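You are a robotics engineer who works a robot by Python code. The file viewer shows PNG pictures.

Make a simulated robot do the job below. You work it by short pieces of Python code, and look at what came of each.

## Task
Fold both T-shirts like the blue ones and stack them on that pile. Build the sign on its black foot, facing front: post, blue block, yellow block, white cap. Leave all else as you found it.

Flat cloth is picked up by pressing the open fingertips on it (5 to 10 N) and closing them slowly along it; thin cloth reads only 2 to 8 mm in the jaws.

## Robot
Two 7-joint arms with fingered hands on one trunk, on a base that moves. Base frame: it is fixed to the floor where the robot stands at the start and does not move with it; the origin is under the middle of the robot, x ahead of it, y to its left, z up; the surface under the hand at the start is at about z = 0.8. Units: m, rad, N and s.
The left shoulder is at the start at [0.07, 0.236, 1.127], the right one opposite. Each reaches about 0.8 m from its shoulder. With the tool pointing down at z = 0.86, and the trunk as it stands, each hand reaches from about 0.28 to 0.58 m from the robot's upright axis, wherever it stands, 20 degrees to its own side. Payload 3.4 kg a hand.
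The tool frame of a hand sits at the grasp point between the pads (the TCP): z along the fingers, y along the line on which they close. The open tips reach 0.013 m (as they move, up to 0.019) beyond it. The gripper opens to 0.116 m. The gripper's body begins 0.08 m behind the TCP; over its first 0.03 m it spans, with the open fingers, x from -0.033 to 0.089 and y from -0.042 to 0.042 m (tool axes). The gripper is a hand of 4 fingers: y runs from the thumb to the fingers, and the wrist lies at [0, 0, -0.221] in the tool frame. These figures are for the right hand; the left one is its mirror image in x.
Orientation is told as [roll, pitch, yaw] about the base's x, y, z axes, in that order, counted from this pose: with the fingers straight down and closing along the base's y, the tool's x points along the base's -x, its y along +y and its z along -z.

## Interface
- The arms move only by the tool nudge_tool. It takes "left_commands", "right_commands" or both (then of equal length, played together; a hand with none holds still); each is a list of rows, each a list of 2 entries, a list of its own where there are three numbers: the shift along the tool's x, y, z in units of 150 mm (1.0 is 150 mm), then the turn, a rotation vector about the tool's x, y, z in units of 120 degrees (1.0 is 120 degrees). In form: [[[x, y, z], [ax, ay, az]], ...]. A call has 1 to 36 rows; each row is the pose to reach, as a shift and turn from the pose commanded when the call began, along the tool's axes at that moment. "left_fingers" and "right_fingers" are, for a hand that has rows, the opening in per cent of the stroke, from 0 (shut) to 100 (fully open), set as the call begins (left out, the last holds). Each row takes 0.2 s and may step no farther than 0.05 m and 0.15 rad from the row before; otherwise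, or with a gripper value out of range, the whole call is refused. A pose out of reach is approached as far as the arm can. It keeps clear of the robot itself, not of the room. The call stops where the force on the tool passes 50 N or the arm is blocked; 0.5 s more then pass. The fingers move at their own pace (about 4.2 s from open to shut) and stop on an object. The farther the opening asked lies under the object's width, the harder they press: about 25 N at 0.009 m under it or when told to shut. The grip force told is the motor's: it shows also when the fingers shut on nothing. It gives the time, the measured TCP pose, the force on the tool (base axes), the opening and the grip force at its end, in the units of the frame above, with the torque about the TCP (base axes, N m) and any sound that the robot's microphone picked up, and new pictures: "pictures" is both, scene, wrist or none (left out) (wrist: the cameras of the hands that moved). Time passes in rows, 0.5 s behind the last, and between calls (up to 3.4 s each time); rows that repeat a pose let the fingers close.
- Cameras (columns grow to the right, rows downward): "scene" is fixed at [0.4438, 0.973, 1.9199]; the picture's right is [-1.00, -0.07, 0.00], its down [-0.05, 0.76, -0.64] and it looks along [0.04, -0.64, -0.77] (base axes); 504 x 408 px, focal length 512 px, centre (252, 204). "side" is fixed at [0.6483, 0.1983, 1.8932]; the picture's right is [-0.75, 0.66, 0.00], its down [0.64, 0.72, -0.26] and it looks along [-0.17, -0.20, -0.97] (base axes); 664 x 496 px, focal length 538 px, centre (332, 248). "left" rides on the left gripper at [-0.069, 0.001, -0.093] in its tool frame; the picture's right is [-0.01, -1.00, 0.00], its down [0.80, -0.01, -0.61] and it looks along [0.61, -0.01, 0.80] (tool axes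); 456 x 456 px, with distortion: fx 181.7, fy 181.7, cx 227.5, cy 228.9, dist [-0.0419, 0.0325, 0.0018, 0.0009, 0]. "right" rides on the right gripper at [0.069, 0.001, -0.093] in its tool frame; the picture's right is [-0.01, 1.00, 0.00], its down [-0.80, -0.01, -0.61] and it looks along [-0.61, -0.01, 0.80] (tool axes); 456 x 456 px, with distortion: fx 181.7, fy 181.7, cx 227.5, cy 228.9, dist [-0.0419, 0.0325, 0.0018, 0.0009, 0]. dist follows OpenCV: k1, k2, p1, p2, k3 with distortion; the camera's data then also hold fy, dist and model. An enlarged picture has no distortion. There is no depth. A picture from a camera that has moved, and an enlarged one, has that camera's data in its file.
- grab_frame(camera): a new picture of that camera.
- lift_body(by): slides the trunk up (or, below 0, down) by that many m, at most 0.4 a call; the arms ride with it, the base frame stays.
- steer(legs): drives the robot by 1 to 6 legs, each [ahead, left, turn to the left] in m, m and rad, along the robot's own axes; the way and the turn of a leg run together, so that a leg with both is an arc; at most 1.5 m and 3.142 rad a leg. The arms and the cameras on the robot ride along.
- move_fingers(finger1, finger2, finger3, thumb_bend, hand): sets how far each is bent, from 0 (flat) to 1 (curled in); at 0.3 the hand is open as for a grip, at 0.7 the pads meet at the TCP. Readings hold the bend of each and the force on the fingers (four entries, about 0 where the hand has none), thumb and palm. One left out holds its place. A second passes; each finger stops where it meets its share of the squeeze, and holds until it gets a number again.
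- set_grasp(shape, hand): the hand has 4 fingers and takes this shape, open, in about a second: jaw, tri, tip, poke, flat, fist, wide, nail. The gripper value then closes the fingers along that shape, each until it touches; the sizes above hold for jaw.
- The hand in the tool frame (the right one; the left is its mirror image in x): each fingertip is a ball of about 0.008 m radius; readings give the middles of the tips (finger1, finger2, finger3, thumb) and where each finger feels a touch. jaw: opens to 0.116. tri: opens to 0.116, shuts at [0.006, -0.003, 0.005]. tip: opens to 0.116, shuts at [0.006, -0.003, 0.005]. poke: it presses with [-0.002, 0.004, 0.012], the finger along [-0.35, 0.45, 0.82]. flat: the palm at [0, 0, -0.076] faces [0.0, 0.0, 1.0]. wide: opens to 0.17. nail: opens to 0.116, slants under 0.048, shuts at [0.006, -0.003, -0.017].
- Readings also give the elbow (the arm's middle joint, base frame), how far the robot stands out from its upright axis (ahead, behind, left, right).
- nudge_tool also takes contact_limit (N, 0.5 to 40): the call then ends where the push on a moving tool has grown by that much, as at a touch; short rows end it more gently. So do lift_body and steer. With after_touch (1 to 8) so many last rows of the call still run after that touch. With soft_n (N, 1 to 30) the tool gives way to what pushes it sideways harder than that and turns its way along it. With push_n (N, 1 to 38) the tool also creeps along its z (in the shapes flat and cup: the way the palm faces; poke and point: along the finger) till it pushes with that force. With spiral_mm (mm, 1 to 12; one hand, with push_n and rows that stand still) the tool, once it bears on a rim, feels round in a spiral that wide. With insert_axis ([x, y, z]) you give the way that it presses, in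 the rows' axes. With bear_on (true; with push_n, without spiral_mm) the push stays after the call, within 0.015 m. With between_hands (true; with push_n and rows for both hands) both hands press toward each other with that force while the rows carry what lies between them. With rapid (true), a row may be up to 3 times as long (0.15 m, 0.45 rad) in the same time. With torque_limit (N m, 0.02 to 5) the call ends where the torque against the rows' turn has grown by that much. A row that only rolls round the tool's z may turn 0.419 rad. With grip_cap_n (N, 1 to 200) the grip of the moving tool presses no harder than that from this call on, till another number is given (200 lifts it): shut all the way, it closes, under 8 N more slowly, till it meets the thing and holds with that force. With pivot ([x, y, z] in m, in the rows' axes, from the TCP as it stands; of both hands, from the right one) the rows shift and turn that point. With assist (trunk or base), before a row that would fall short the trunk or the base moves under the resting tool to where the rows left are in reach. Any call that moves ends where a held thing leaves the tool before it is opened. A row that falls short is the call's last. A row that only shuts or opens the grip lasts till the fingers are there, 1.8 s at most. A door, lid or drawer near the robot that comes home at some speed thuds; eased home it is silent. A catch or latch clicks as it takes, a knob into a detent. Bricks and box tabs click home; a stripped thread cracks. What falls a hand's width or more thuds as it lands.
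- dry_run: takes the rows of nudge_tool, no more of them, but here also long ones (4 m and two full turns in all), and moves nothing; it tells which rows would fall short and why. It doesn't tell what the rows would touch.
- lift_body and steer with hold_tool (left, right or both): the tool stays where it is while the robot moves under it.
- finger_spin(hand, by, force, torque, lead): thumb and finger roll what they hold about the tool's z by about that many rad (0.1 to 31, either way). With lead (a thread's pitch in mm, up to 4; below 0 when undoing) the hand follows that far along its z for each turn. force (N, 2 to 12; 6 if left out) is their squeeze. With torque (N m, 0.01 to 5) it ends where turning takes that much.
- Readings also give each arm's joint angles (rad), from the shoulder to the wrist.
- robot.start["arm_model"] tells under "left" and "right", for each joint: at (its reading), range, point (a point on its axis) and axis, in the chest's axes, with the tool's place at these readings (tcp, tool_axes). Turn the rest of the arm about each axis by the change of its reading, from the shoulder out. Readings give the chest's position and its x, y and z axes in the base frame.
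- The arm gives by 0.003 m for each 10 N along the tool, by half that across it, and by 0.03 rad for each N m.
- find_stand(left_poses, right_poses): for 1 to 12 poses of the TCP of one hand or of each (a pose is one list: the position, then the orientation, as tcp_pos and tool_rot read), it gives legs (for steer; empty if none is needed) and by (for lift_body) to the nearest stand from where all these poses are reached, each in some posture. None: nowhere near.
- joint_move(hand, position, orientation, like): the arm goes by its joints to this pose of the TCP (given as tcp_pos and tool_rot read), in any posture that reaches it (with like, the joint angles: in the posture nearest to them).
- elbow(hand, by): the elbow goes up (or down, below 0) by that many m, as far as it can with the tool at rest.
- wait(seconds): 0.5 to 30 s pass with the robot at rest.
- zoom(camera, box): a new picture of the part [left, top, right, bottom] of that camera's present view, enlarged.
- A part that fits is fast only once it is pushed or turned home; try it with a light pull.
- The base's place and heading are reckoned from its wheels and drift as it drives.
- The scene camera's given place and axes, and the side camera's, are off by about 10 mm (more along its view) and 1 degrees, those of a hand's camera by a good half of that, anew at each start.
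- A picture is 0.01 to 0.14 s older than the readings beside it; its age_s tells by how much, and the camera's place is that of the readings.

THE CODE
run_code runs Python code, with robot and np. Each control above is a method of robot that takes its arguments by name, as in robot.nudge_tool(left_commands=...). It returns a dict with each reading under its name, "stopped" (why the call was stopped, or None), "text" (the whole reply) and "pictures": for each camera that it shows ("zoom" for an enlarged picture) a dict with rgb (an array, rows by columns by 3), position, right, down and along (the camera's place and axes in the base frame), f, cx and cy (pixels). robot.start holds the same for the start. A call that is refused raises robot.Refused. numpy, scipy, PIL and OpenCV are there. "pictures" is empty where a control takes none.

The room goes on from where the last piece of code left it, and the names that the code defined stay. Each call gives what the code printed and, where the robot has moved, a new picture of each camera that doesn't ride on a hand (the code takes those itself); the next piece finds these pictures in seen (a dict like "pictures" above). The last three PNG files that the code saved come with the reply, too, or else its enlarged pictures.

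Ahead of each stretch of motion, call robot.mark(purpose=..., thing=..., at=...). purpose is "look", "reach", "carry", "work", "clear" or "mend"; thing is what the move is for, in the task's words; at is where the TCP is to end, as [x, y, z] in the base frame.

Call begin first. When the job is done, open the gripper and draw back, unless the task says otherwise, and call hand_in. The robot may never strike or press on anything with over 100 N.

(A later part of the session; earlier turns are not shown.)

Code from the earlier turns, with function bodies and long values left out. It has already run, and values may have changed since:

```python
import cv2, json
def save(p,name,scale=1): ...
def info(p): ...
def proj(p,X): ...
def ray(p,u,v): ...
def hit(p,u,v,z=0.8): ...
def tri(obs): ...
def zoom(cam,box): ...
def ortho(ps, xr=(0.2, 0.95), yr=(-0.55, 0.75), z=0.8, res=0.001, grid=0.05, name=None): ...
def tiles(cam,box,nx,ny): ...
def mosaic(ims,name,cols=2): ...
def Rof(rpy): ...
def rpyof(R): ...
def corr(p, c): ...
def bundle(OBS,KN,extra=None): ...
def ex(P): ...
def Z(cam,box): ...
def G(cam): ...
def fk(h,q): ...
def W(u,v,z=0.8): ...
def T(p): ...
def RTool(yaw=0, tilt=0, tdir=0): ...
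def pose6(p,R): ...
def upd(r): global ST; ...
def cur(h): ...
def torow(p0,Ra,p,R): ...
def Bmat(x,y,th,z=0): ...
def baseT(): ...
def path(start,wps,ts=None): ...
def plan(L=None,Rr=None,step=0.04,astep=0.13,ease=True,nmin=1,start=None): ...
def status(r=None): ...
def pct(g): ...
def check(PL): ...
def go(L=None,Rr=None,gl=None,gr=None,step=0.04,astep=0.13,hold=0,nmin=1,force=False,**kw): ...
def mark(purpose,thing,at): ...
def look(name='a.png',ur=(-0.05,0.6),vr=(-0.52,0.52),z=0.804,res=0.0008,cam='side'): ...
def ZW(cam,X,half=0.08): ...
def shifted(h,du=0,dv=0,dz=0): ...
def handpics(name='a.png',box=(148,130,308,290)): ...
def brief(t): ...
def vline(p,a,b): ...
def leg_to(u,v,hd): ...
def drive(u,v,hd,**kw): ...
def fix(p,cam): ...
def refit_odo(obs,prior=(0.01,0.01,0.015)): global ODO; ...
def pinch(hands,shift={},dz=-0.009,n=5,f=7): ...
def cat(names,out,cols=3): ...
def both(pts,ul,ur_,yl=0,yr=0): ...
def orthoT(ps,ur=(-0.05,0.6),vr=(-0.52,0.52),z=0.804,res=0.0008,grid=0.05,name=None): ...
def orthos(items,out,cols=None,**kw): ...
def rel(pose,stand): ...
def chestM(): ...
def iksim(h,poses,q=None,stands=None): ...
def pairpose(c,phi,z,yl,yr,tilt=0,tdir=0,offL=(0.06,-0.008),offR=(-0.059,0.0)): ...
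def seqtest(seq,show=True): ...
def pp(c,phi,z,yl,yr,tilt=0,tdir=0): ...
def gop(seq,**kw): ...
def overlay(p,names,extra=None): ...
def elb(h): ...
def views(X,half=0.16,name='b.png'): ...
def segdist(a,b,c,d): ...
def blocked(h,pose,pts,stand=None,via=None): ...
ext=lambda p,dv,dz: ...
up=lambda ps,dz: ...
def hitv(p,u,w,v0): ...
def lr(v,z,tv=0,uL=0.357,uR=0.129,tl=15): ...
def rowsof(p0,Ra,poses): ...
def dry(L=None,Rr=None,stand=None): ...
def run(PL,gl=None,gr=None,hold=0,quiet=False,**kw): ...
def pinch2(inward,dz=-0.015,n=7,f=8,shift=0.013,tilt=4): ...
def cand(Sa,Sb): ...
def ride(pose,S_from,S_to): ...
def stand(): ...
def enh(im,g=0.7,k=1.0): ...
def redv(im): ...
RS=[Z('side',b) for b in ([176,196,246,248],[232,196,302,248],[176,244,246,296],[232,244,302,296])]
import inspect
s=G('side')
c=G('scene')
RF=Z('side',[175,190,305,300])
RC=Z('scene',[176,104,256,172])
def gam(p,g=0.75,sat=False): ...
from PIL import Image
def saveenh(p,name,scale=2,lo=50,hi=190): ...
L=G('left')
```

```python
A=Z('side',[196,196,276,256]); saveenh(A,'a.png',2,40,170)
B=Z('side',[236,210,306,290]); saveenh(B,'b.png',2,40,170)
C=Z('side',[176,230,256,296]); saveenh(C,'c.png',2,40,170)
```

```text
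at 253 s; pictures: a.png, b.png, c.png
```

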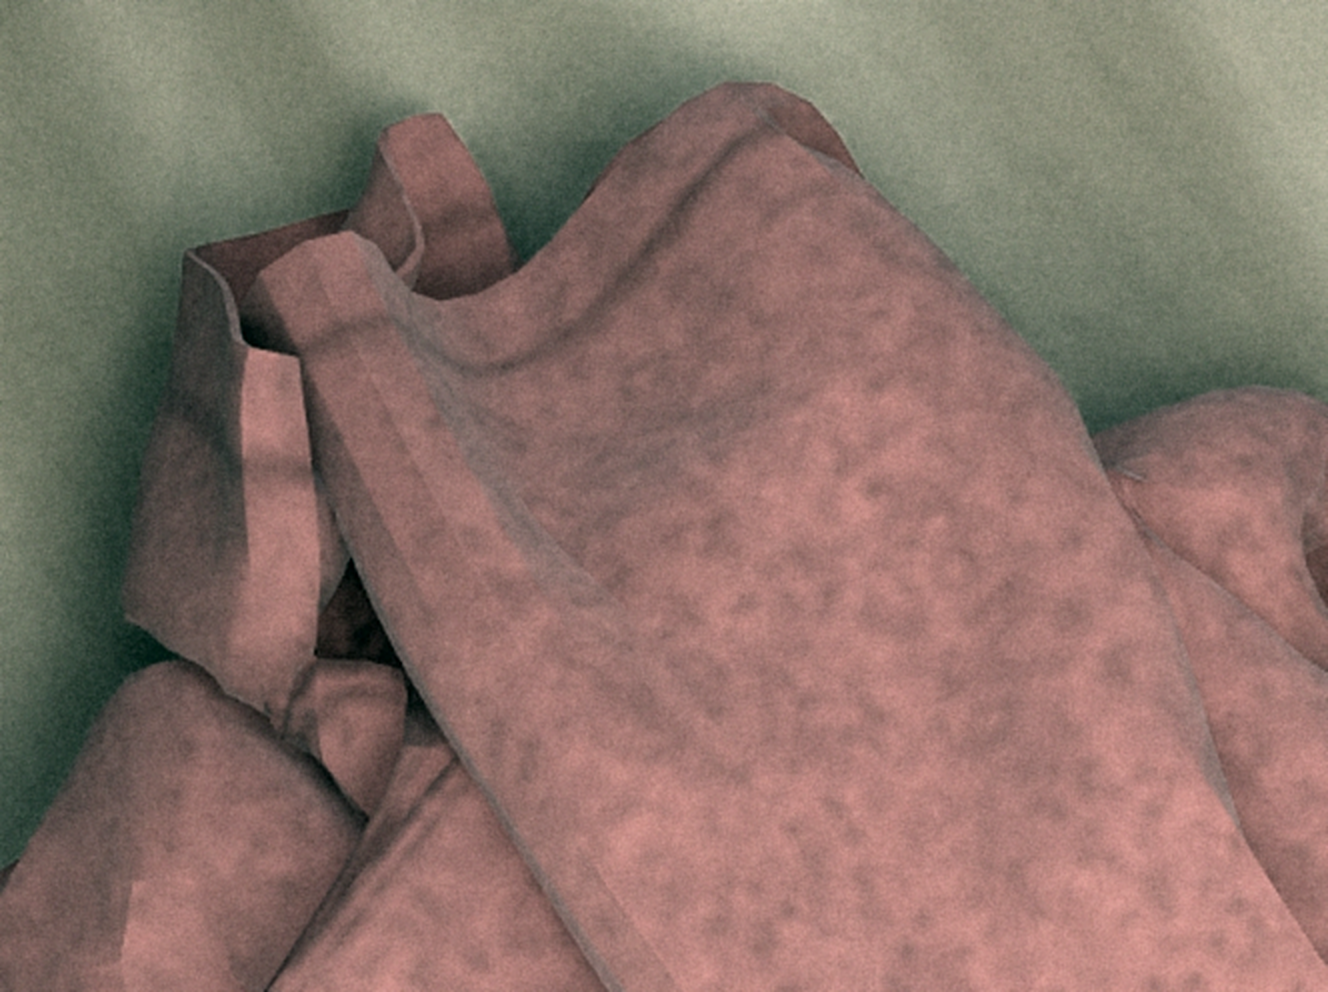

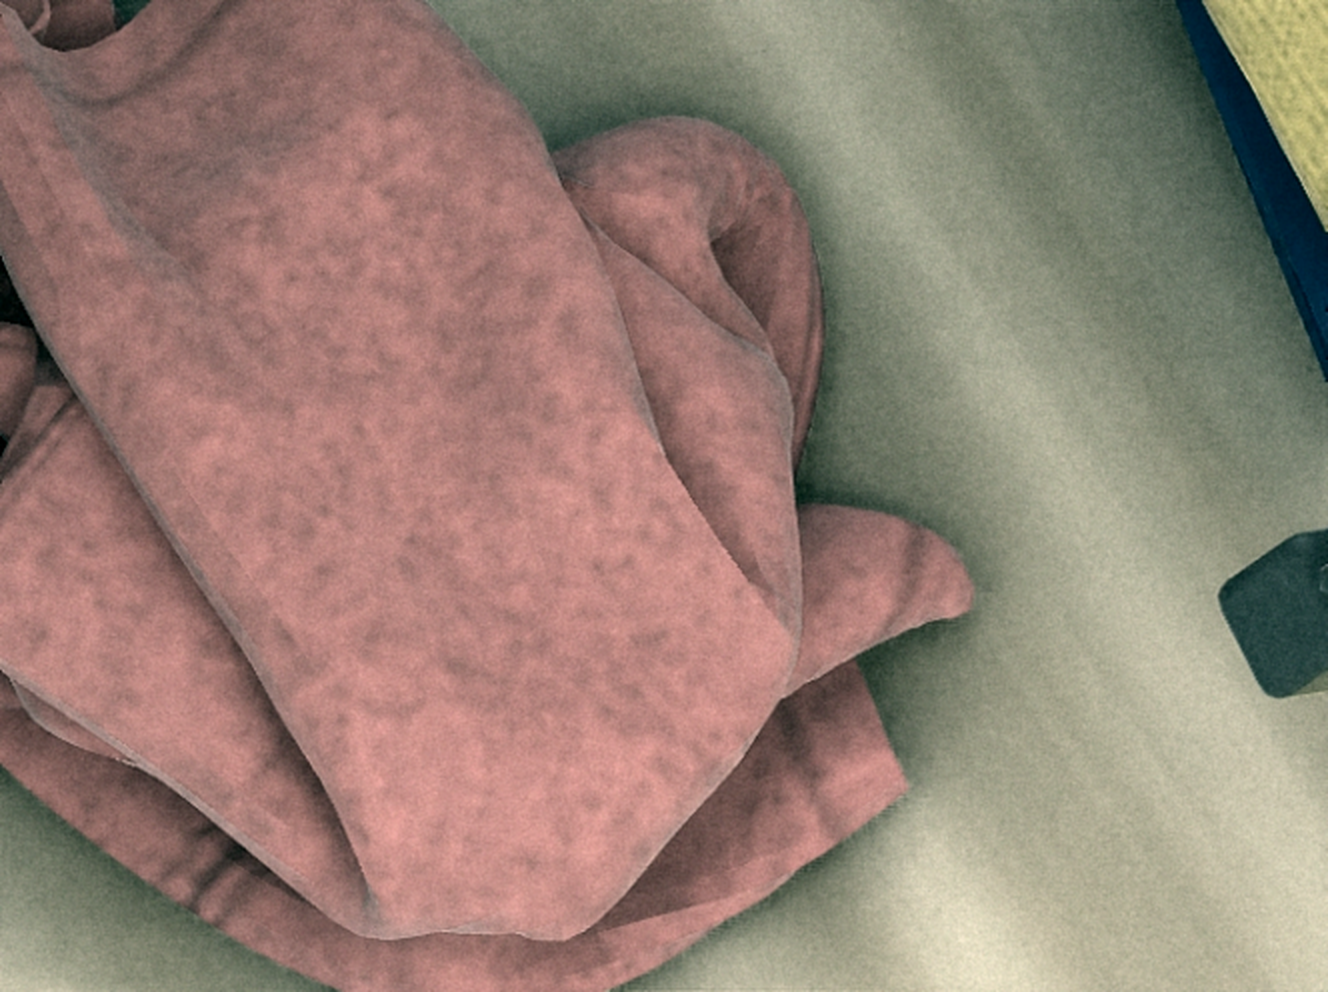

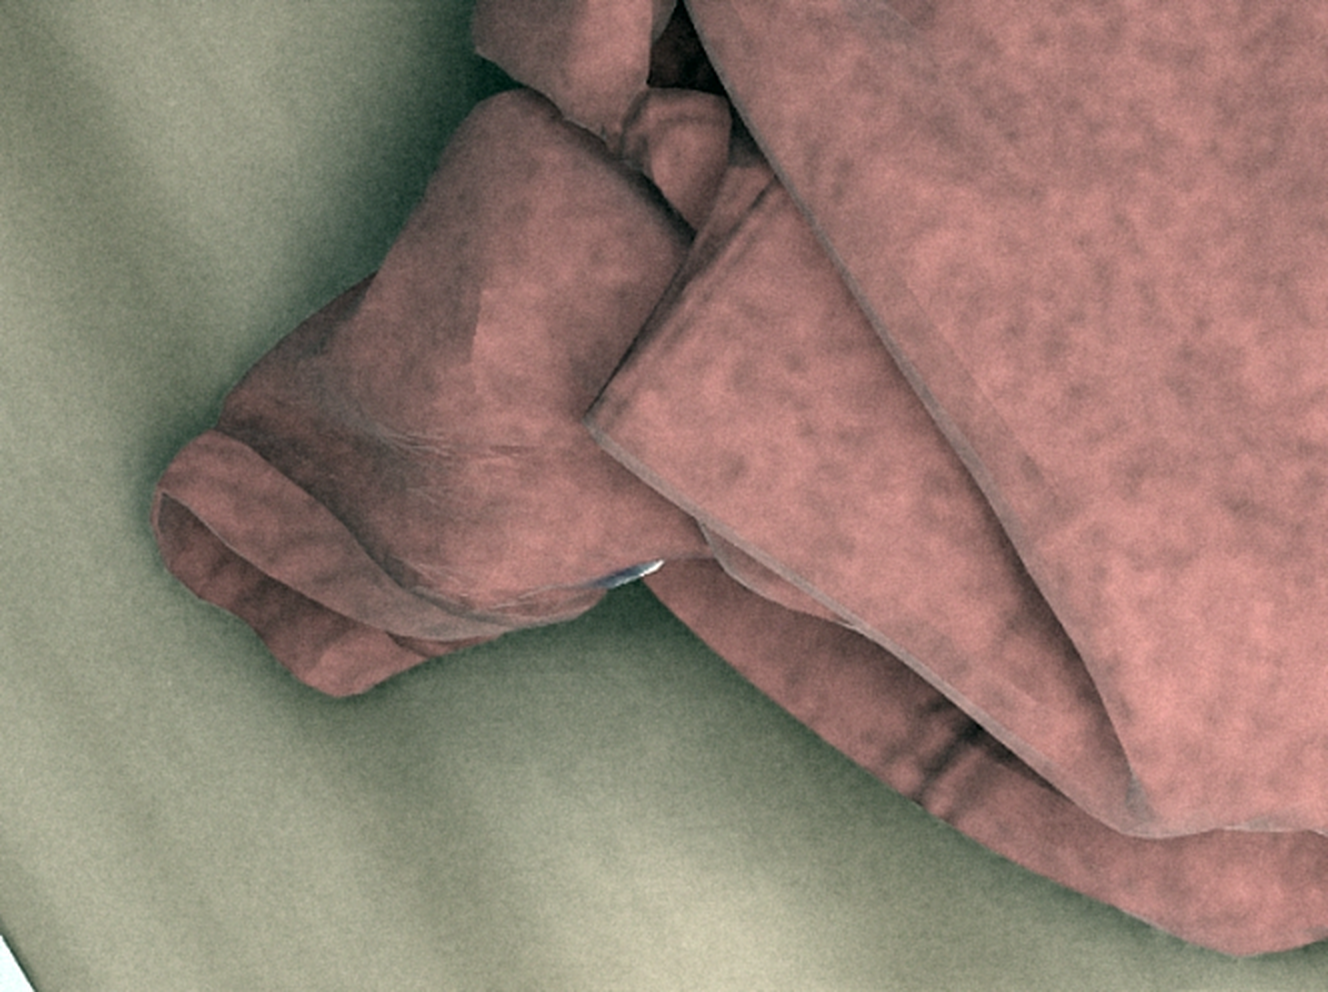

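```python
def t2(o):
    r=tri([(p,u/2,v/2) for p,u,v in o])
    return r
pts={'ridge':[(A,345,235),(RC,562,95)],'ridge_st':[(A,345,325),(RC,552,122)],'valley':[(A,520,268),(RC,655,203)],'near':[(A,745,85),(RC,765,198)],'near_st':[(A,765,122),(RC,780,222)],
'flapcorner':[(RF,402,610),(RC,274,258)],'apex':[(RF,735,858),(RC,318,572)],'topfoldL':[(RF,880,860),(RC,430,658)],'topR':[(RF,1020,610),(RC,650,590)],
'cuff1':[(RF,1118,758),(RC,645,778)],'cuff2':[(RF,1168,615),(RC,778,722)],'arm':[(RF,597,838),(RC,265,572)],'col':[(RF,147,658),(RC,118,255)],'p2':[(RF,428,248),(RC,522,105)],'p2b':[(RF,400,242),(RC,506,85)],'p2c':[(RF,500,117),(RC,650,158)],'print':[(RF,440,700),(RC,262,392)]}
for k,o in pts.items():
    r=t2(o)
    X=r[0] if isinstance(r,tuple) else r
    print(k,np.round(T(X),3), r[1] if isinstance(r,tuple) else '')
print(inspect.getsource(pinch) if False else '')
print(cur('left'),cur('right'))
```

```text
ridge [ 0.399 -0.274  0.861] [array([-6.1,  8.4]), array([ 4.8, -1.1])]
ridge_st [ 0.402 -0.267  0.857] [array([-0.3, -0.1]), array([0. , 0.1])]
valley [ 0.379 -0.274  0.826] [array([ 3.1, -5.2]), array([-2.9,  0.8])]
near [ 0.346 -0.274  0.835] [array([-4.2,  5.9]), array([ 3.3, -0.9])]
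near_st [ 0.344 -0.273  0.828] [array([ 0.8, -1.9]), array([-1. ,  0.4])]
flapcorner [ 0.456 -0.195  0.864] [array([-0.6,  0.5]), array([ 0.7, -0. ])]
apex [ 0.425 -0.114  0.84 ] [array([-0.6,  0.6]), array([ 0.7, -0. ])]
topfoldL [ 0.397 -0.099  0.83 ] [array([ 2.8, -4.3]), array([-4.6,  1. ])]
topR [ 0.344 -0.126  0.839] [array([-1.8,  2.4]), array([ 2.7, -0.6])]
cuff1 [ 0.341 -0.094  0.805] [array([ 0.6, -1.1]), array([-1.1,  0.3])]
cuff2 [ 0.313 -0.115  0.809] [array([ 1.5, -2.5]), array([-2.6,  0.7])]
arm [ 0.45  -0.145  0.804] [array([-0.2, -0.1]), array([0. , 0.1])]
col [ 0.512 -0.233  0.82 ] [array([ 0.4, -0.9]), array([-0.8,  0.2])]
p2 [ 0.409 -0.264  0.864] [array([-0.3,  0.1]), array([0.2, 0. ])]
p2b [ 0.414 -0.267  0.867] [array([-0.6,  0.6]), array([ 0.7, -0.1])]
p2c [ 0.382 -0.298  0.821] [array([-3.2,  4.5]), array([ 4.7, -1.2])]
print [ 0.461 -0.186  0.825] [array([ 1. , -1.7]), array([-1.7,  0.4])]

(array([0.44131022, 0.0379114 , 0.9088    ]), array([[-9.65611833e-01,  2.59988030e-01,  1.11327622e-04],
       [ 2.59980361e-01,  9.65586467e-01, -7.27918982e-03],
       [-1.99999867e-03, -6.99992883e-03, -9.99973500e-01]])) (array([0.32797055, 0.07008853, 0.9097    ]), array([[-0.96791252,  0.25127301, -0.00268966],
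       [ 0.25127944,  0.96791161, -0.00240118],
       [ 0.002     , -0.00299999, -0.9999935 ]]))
at 253 s; pictures: none, as the robot has not moved
```

```python
Rg=G('right'); save(Rg,'a.png',2)
save(ZW('left',W(0.15,-0.09,0.85),0.11),'b.png',2)
save(ZW('side',W(0.14,-0.15,0.85),0.15),'c.png',1.5)
```

```text
at 253 s; pictures: a.png, b.png, c.png
```

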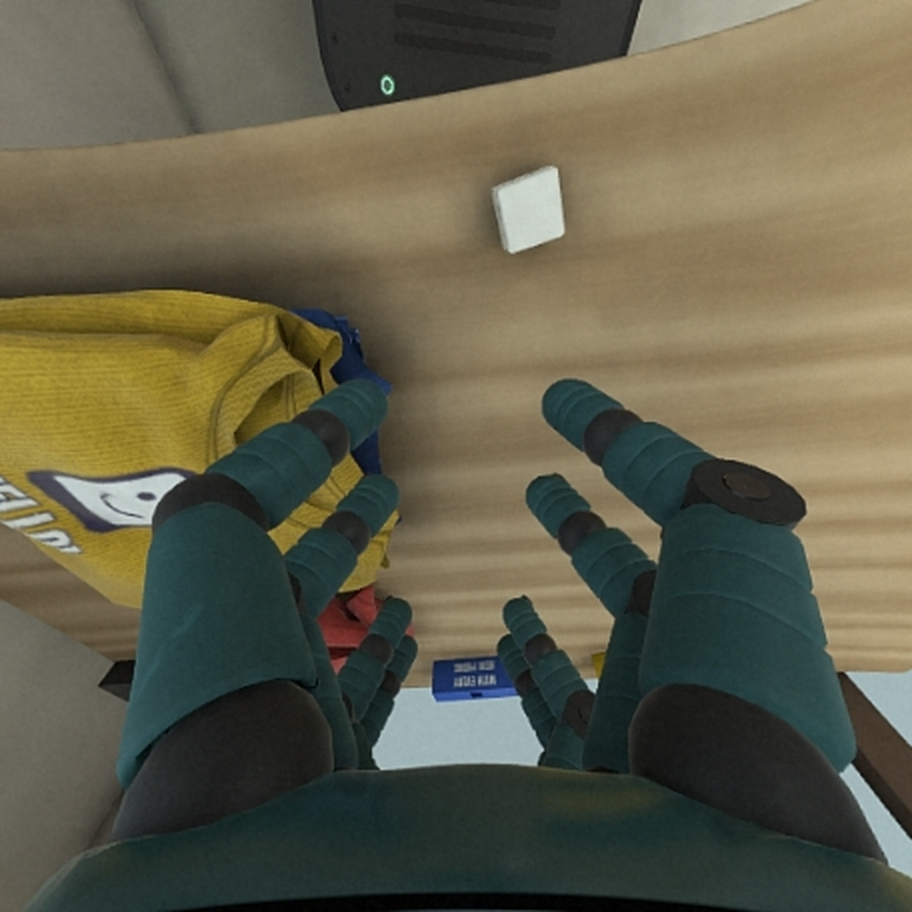

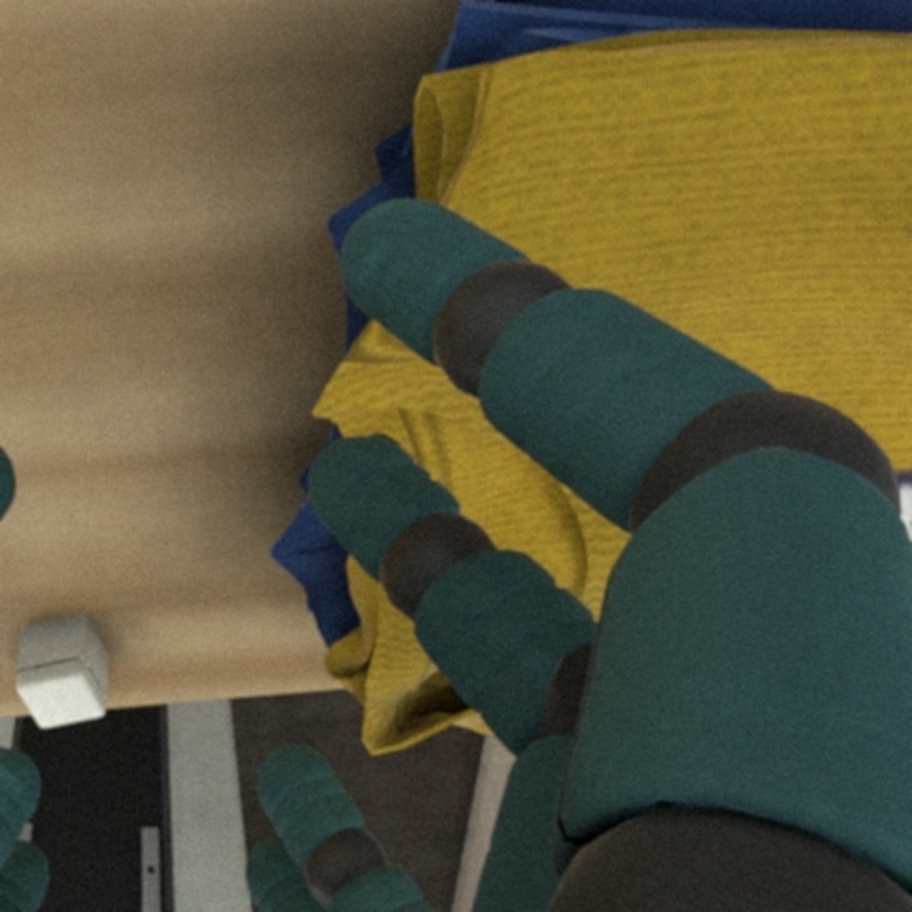

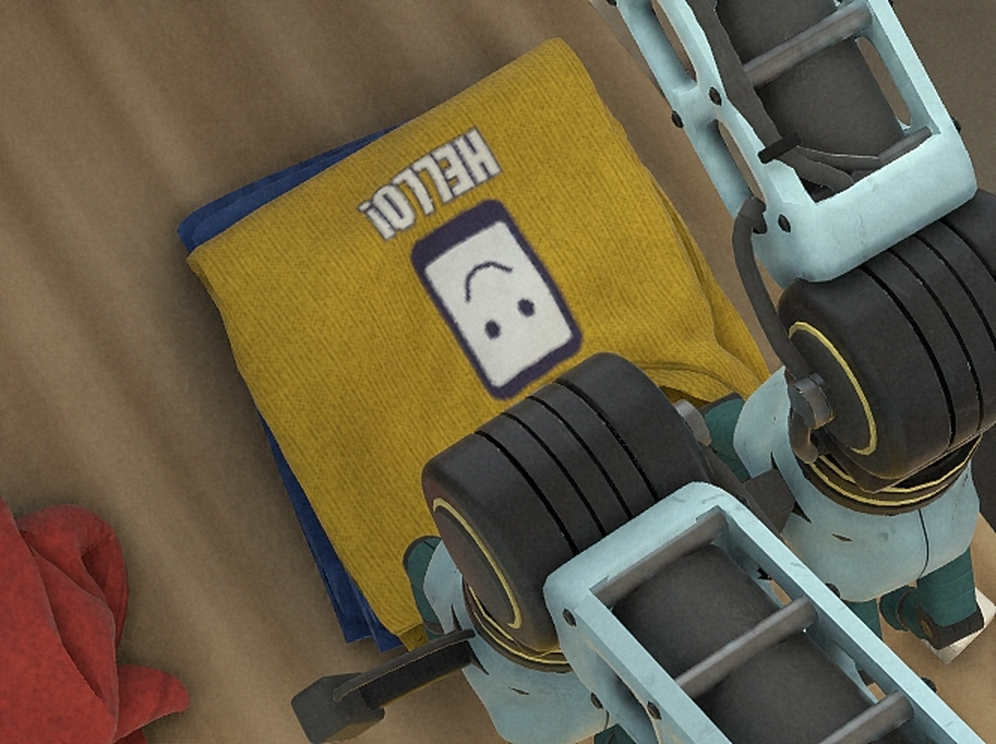

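```python
Y1=ZW('right',W(0.085,-0.095,0.86),0.055); save(Y1,'a.png',2)
Y2=ZW('left',W(0.085,-0.095,0.86),0.055); save(Y2,'b.png',2)
Y3=ZW('scene',W(0.12,-0.09,0.85),0.13); save(Y3,'c.png',2)
```

```text
at 253 s; pictures: a.png, b.png, c.png
```

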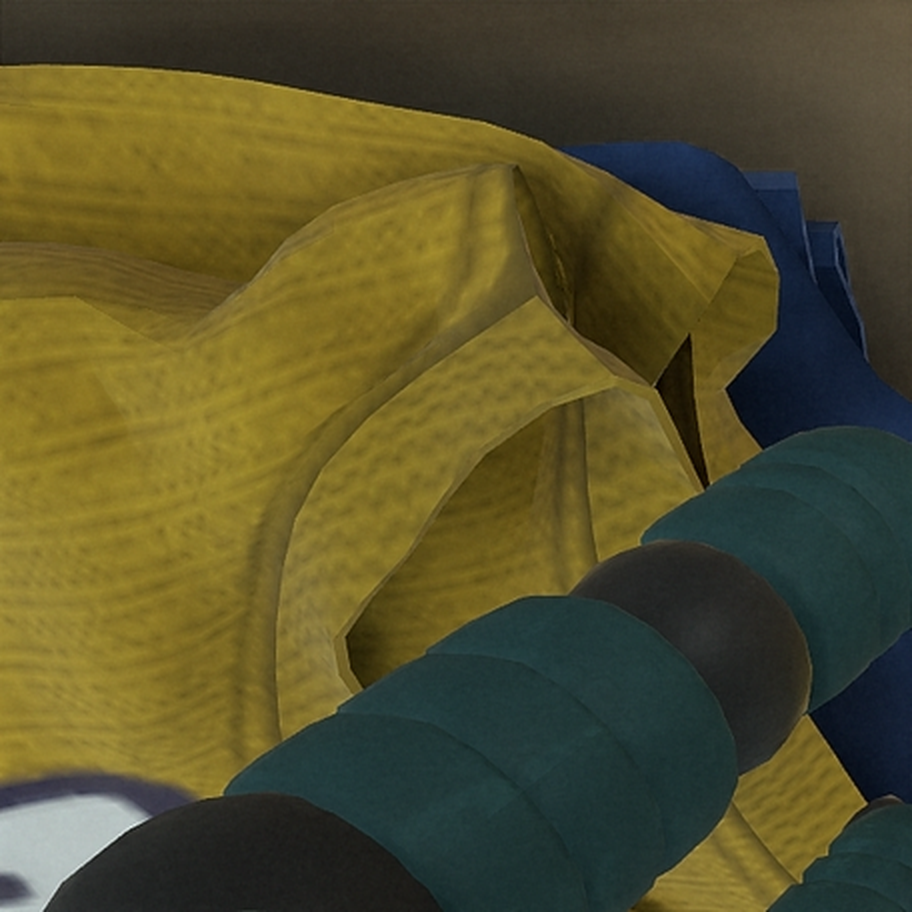

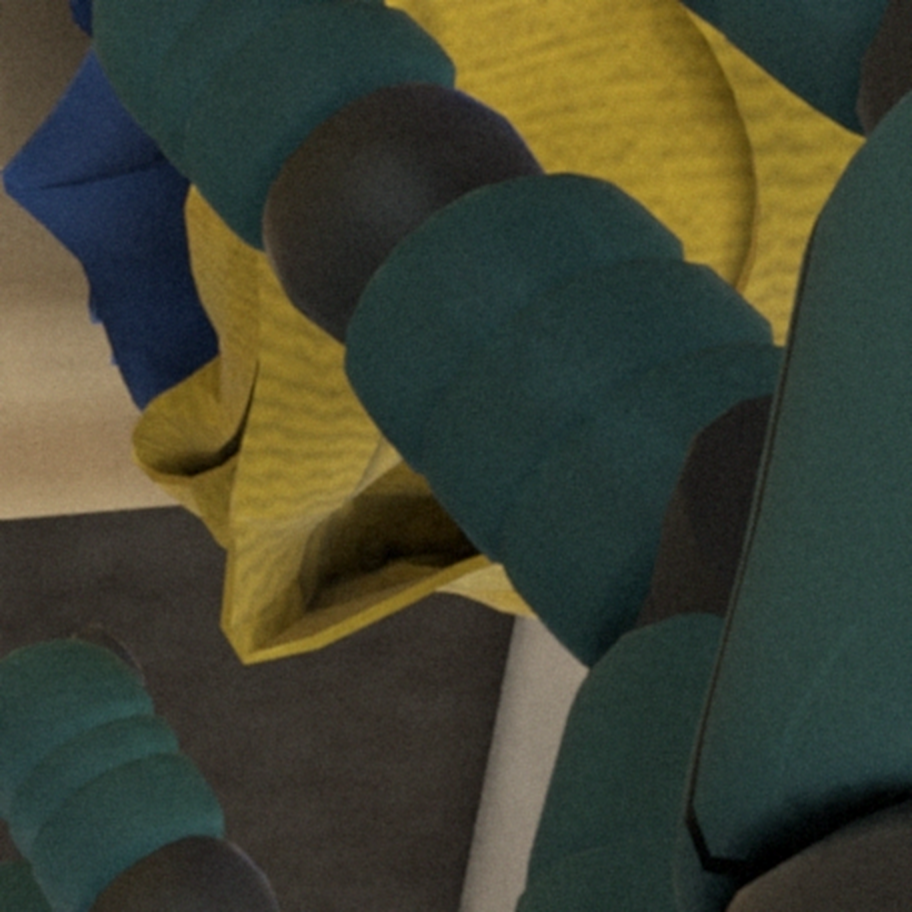

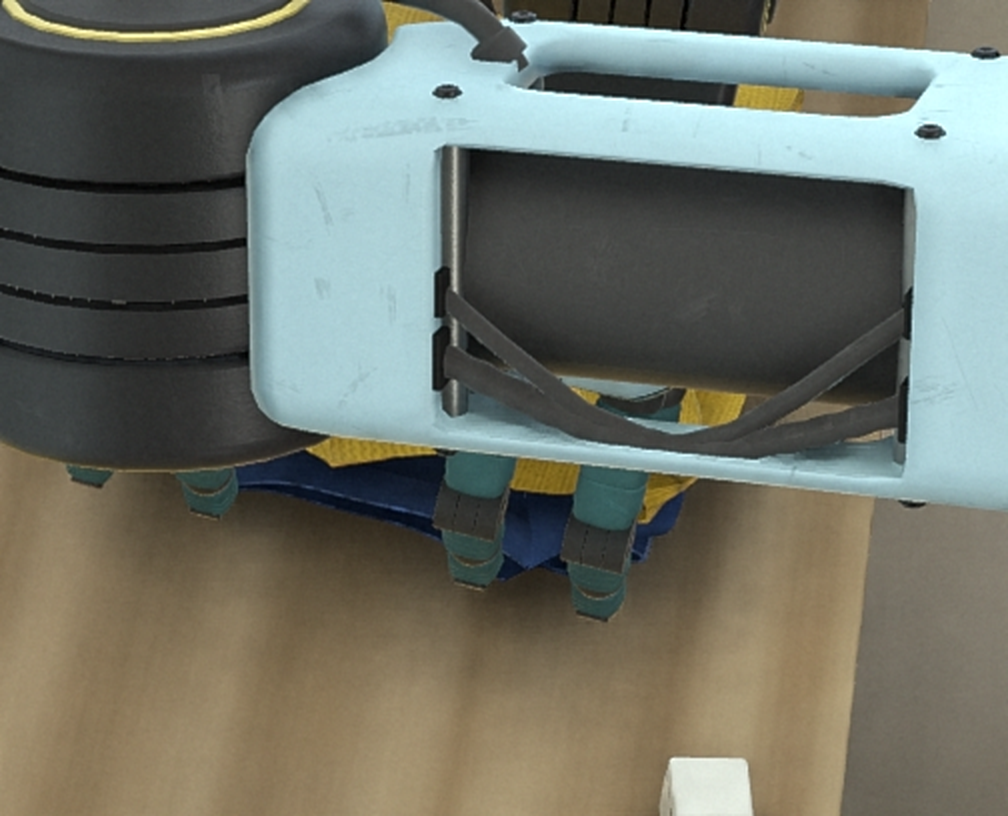

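```python
for k,o in {'tip':[(Y1,537,298),(Y2,247,660)],'corner':[(Y1,775,270),(Y2,135,440)],'neck':[(Y1,620,385),(Y2,240,530)]}.items():
    r=t2(o); print(k,np.round(T(r[0]),3),r[1])
for px in [(515,167),(537,298),(350,205),(200,330),(0,65),(480,122),(775,270),(280,600),(700,145),(795,175)]:
    print(px,[np.round(T(hit(Y1,px[0]/2,px[1]/2,z))[:2],3) for z in (0.84,0.855,0.875)])
```

```text
tip [ 0.066 -0.072  0.872] [array([ 7.3, -1. ]), array([5.5, 2.1])]
corner [ 0.074 -0.061  0.846] [array([-5. ,  0.7]), array([-4.4, -1.1])]
neck [ 0.078 -0.072  0.863] [array([ 5.1, -0.8]), array([4.4, 1.4])]
(515, 167) [array([ 0.061, -0.086]), array([ 0.058, -0.079]), array([ 0.054, -0.069])]
(537, 298) [array([ 0.075, -0.09 ]), array([ 0.071, -0.082]), array([ 0.065, -0.071])]
(350, 205) [array([ 0.063, -0.106]), array([ 0.06 , -0.097]), array([ 0.055, -0.084])]
(200, 330) [array([ 0.074, -0.13 ]), array([ 0.07 , -0.118]), array([ 0.064, -0.103])]
(0, 65) [array([ 0.045, -0.135]), array([ 0.043, -0.123]), array([ 0.041, -0.107])]
(480, 122) [array([ 0.057, -0.088]), array([ 0.054, -0.08 ]), array([ 0.05, -0.07])]
(775, 270) [array([ 0.076, -0.062]), array([ 0.071, -0.057]), array([ 0.065, -0.05 ])]
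(280, 600) [array([ 0.11, -0.14]), array([ 0.102, -0.127]), array([ 0.092, -0.11 ])]
(700, 145) [array([ 0.062, -0.066]), array([ 0.058, -0.06 ]), array([ 0.054, -0.053])]
(795, 175) [array([ 0.066, -0.057]), array([ 0.062, -0.052]), array([ 0.057, -0.045])]
at 253 s; pictures: none, as the robot has not moved
```

```python
PR=lambda u,v,z,yaw=0,tilt=0,tdir=0:(W(u,v,z),RTool(yaw,tilt,tdir))
for st in [(-0.15,0.045,-8,1.24),(-0.15,0.055,-12,1.25),(-0.13,0.07,-12,1.28),(-0.12,0.07,-12,1.318)]:
    print(st)
    r=dry(L=None,Rr=[PR(0.25,-0.2,0.96,0,10,90),PR(0.35,-0.30,0.9,0,30,90),PR(0.35,-0.27,0.83,0,30,90)],stand=st)
    print(r if not isinstance(r,dict) else r.get('text'))
print(elb('right'),elb('left'))
```

```text
(-0.15, 0.045, -8, 1.24)
every row is in reach
(-0.15, 0.055, -12, 1.25)
every row is in reach
(-0.13, 0.07, -12, 1.28)
every row is in reach
(-0.12, 0.07, -12, 1.318)
every row is in reach
[ 0.05683627 -0.2915102   1.243     ] [0.1781845  0.24592036 1.266     ]
at 253 s; pictures: scene, side
```

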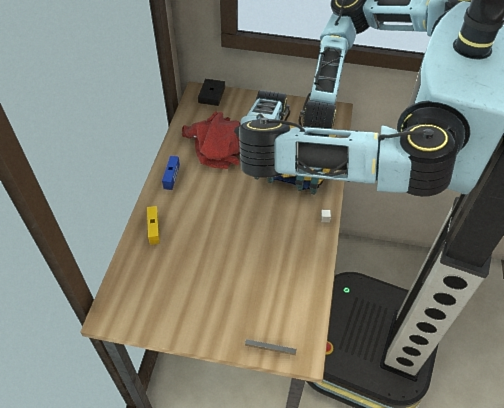

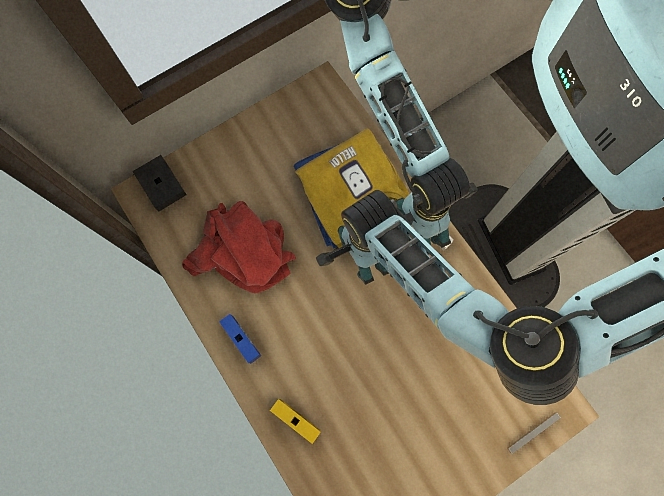

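```python
mark('reach','red T-shirt',W(0.35,-0.27,0.83))
r=go(L=[PR(0.21,0.08,0.96,-3),PR(0.16,0.27,1.02,0)],Rr=[PR(0.11,-0.10,0.96,-5,8,90),PR(0.25,-0.30,0.95,0,25,90)],gl=0.04,gr=0.045)
print(elb('right'))
r=drive(-0.125,0.065,-12)
print(stand(),elb('right'),T(cur('right')[0]),T(cur('left')[0]))
H1=G('right'); save(H1,'a.png',2)
H1z=ZW('right',W(0.365,-0.265,0.83),0.07); saveenh(H1z,'b.png',2,30,170)
```

```text
left T [0.1592 0.2692 1.0221] z-ax [-0.    0.01 -1.  ] y-ax [0. 1. 0.] F [-0.7 -0.2  0. ] gap 0.0407 grip 0.1 q [1.79, 1.5, -2.09, 2.42, -1.79, 1.37, -0.42]
right T [ 0.2493 -0.3005  0.9488] z-ax [ 0.    0.43 -0.9 ] y-ax [0.   0.9  0.43] F [1.3 0.7 0.8] gap 0.0456 grip 0.0 q [1.32, 0.86, -1.72, 1.21, 2.01, -1.16, -1.59]
   left joints allow a turn about the tool's z of : [2.618, -3.316]
   right joints allow a turn about the tool's z of : [4.887, -1.396]
t 256.2 base (array([-0.2058,  0.055 ]), np.float64(-11.97), 1.3169)
[-0.03670658 -0.41410602  1.263     ]
leg [ 0.077  0.027 -0.001]
left T [0.2411 0.2782 1.0217] z-ax [-0.    0.01 -1.  ] y-ax [0.   1.   0.01] F [-0.9  0.2  0.1] gap 0.0407 grip 0.0 q [1.79, 1.49, -2.09, 2.42, -1.79, 1.37, -0.42]
right T [ 0.3298 -0.2914  0.9488] z-ax [ 0.    0.43 -0.9 ] y-ax [0.01 0.9  0.43] F [ 2.  -0.1  0.8] gap 0.0456 grip 0.1 q [1.32, 0.85, -1.72, 1.21, 2.01, -1.16, -1.59]
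t 258.3 base (array([-0.1254,  0.0632]), np.float64(-11.97), 1.3169)
(-0.1254, 0.0632, -11.97, 1.3169) [ 0.04356503 -0.40308472  1.263     ] [ 0.32975758 -0.29142241  0.9488    ] [0.24111518 0.27823537 1.0217    ]
at 258 s; pictures: scene, side, a.png, b.png
```

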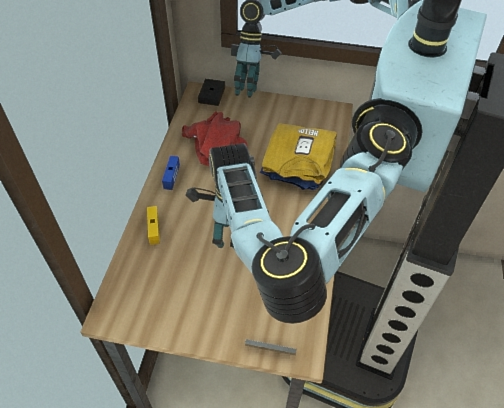

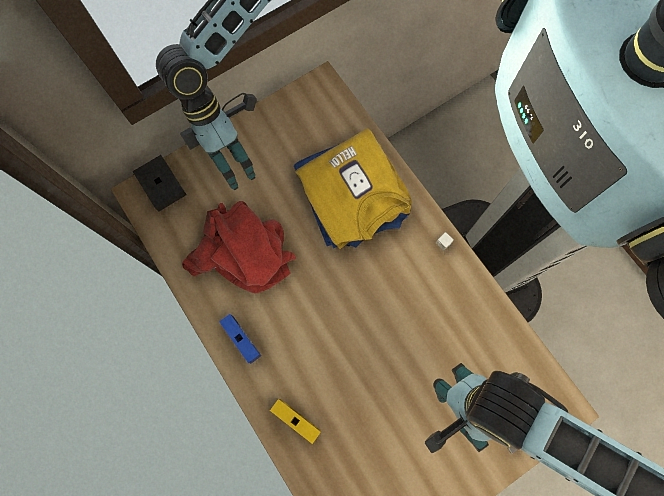

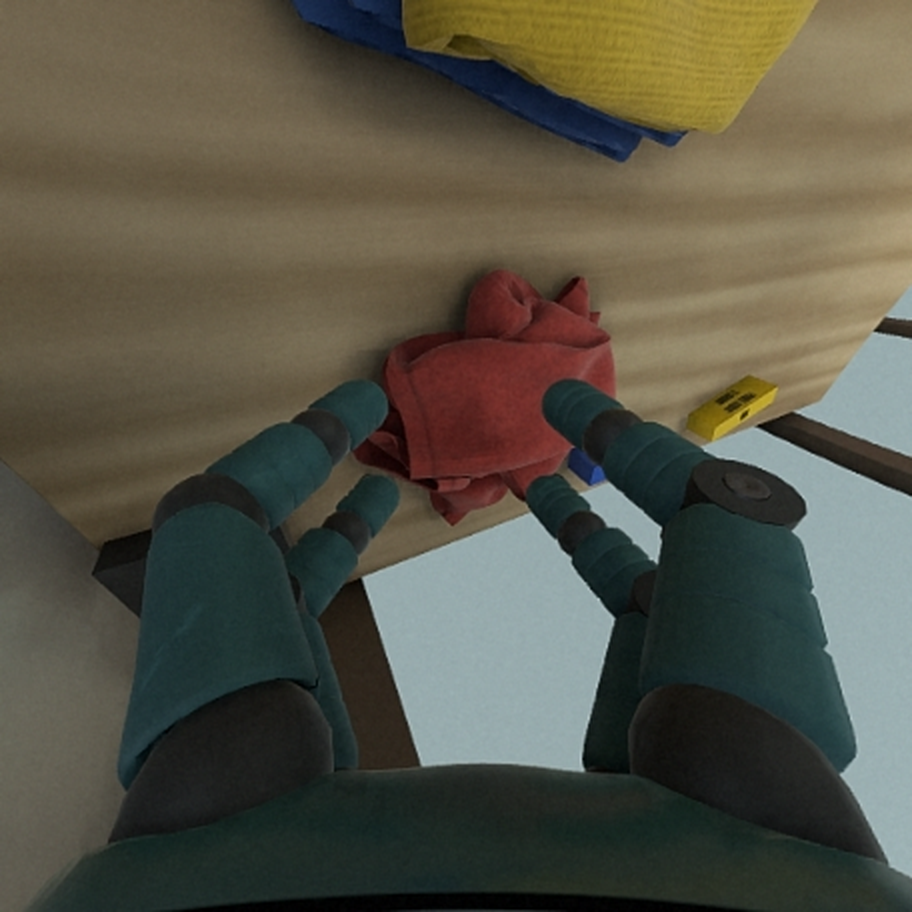

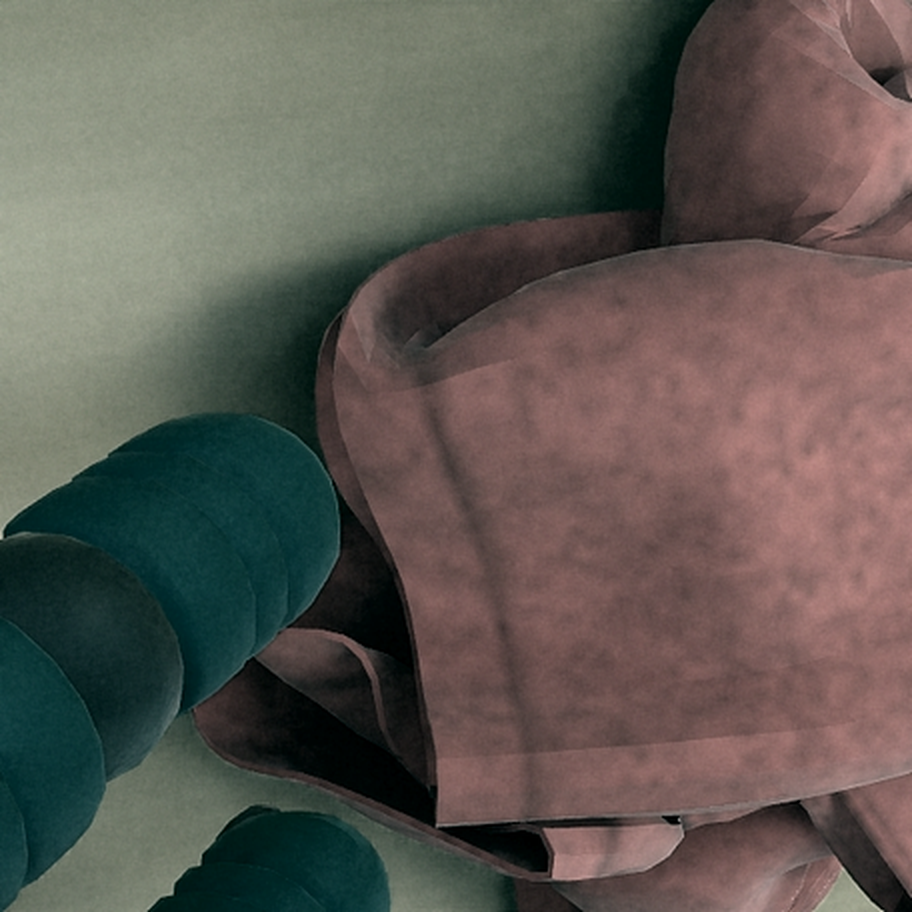

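```python
r=go(Rr=[PR(0.35,-0.30,0.872,0,28,90)])
print(elb('right'))
H2=G('right'); save(H2,'a.png',2)
H2z=ZW('right',W(0.37,-0.268,0.83),0.06); saveenh(H2z,'b.png',2,10,150)
save(ZW('side',W(0.14,-0.165,0.85),0.15),'c.png',1.5)
```

```text
left T [0.2403 0.2785 1.022 ] z-ax [-0.    0.01 -1.  ] y-ax [0. 1. 0.] F [-0.5  0.4  0.1] gap 0.0407 grip 0.0 q [1.79, 1.5, -2.09, 2.42, -1.79, 1.37, -0.42]
right T [ 0.3494 -0.3007  0.873 ] z-ax [ 0.    0.47 -0.88] y-ax [0.   0.88 0.47] F [1.5 0.  0.4] gap 0.0456 grip 0.0 q [1.13, 0.58, -1.63, 0.69, 2.09, -1.19, -1.89]
   right joints allow a turn about the tool's z of : [5.061, -1.047]
t 260.3 base (array([-0.1254,  0.0632]), np.float64(-11.97), 1.3169)
[ 0.080602   -0.35046094  1.21      ]
at 260 s; pictures: scene, side, a.png, b.png, c.png
```

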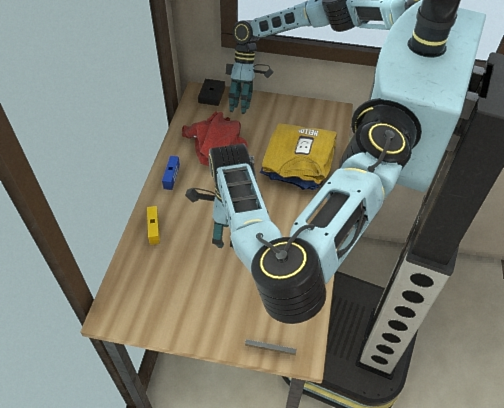

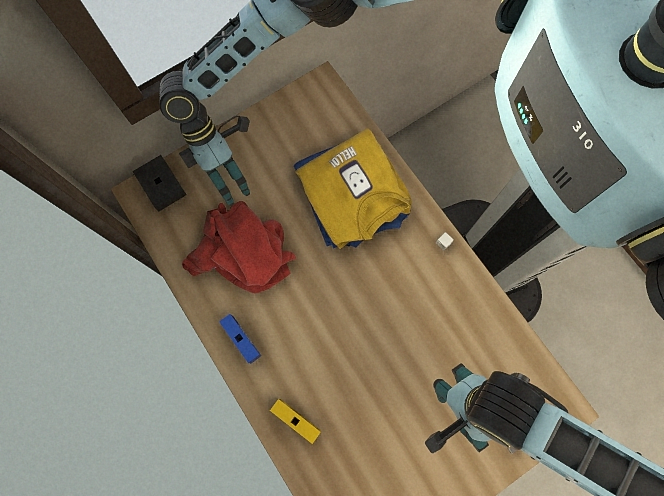

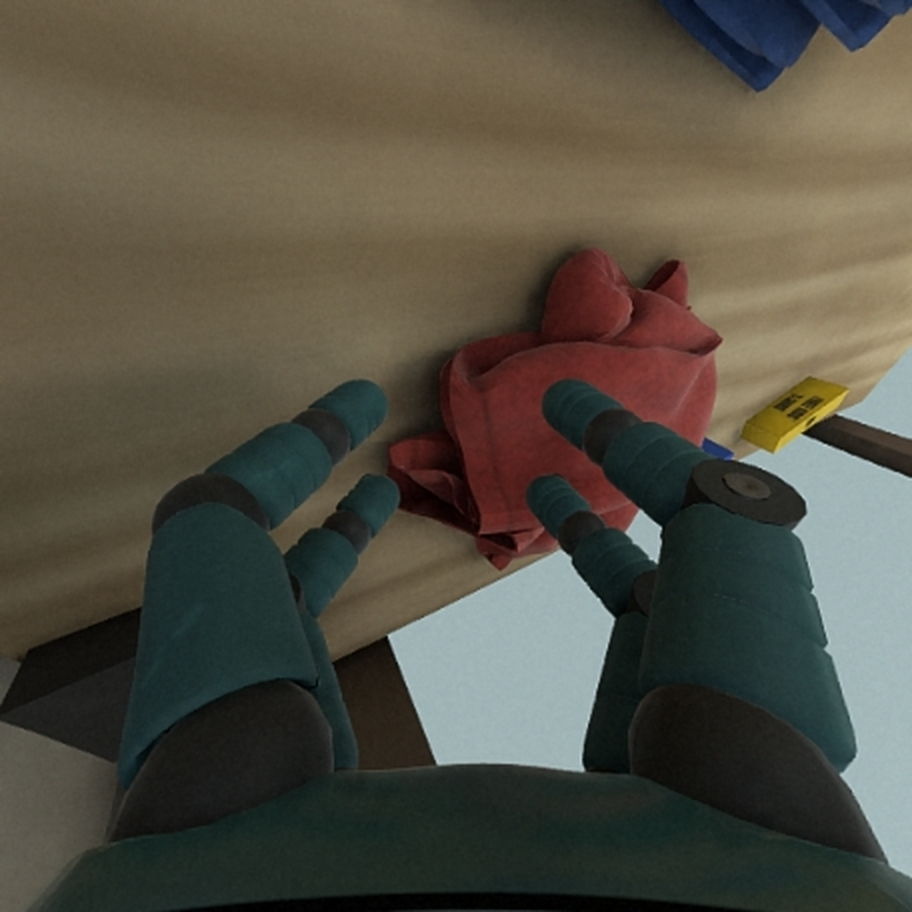

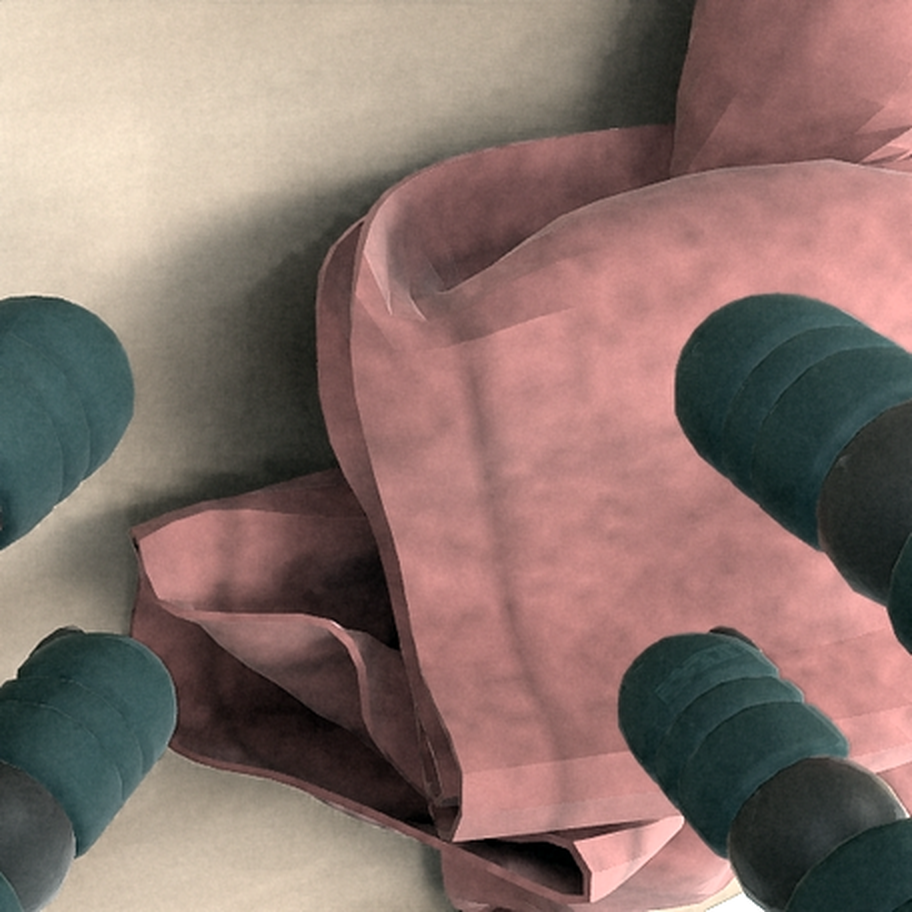

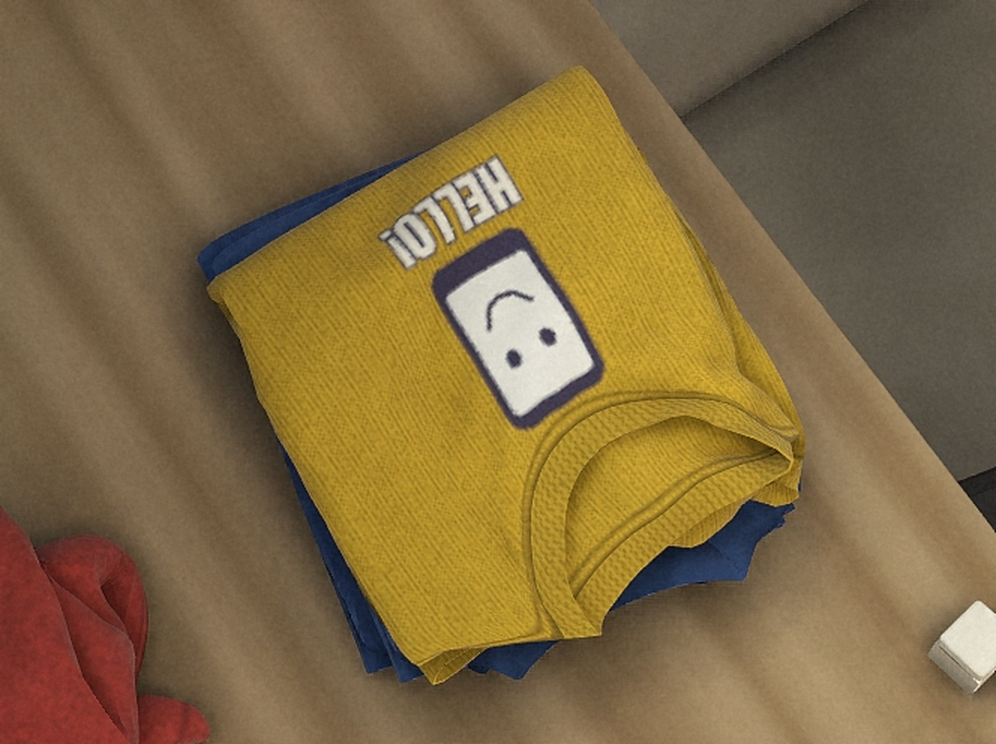

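```python
def saveg(p,name,scale=2,lo=1,hi=99,gamma=0.7):
    a=p['rgb'].astype(float)[...,0]
    import cv2
    a=cv2.GaussianBlur(a,(0,0),0.7)
    cl=cv2.createCLAHE(clipLimit=3.0,tileGridSize=(4,4))
    g=cl.apply((255*(a/255)**gamma).astype(np.uint8))
    im=Image.fromarray(g); im=im.resize((int(im.width*scale),int(im.height*scale)),Image.LANCZOS); im.save(name)
E1=Z('right',[210,155,290,235]); saveg(E1,'a.png',2)
E2=Z('right',[190,205,275,290]); saveg(E2,'b.png',2)
E3=Z('side',[192,200,252,260]); saveg(E3,'c.png',2)
```

```text
at 260 s; pictures: a.png, b.png, c.png
```

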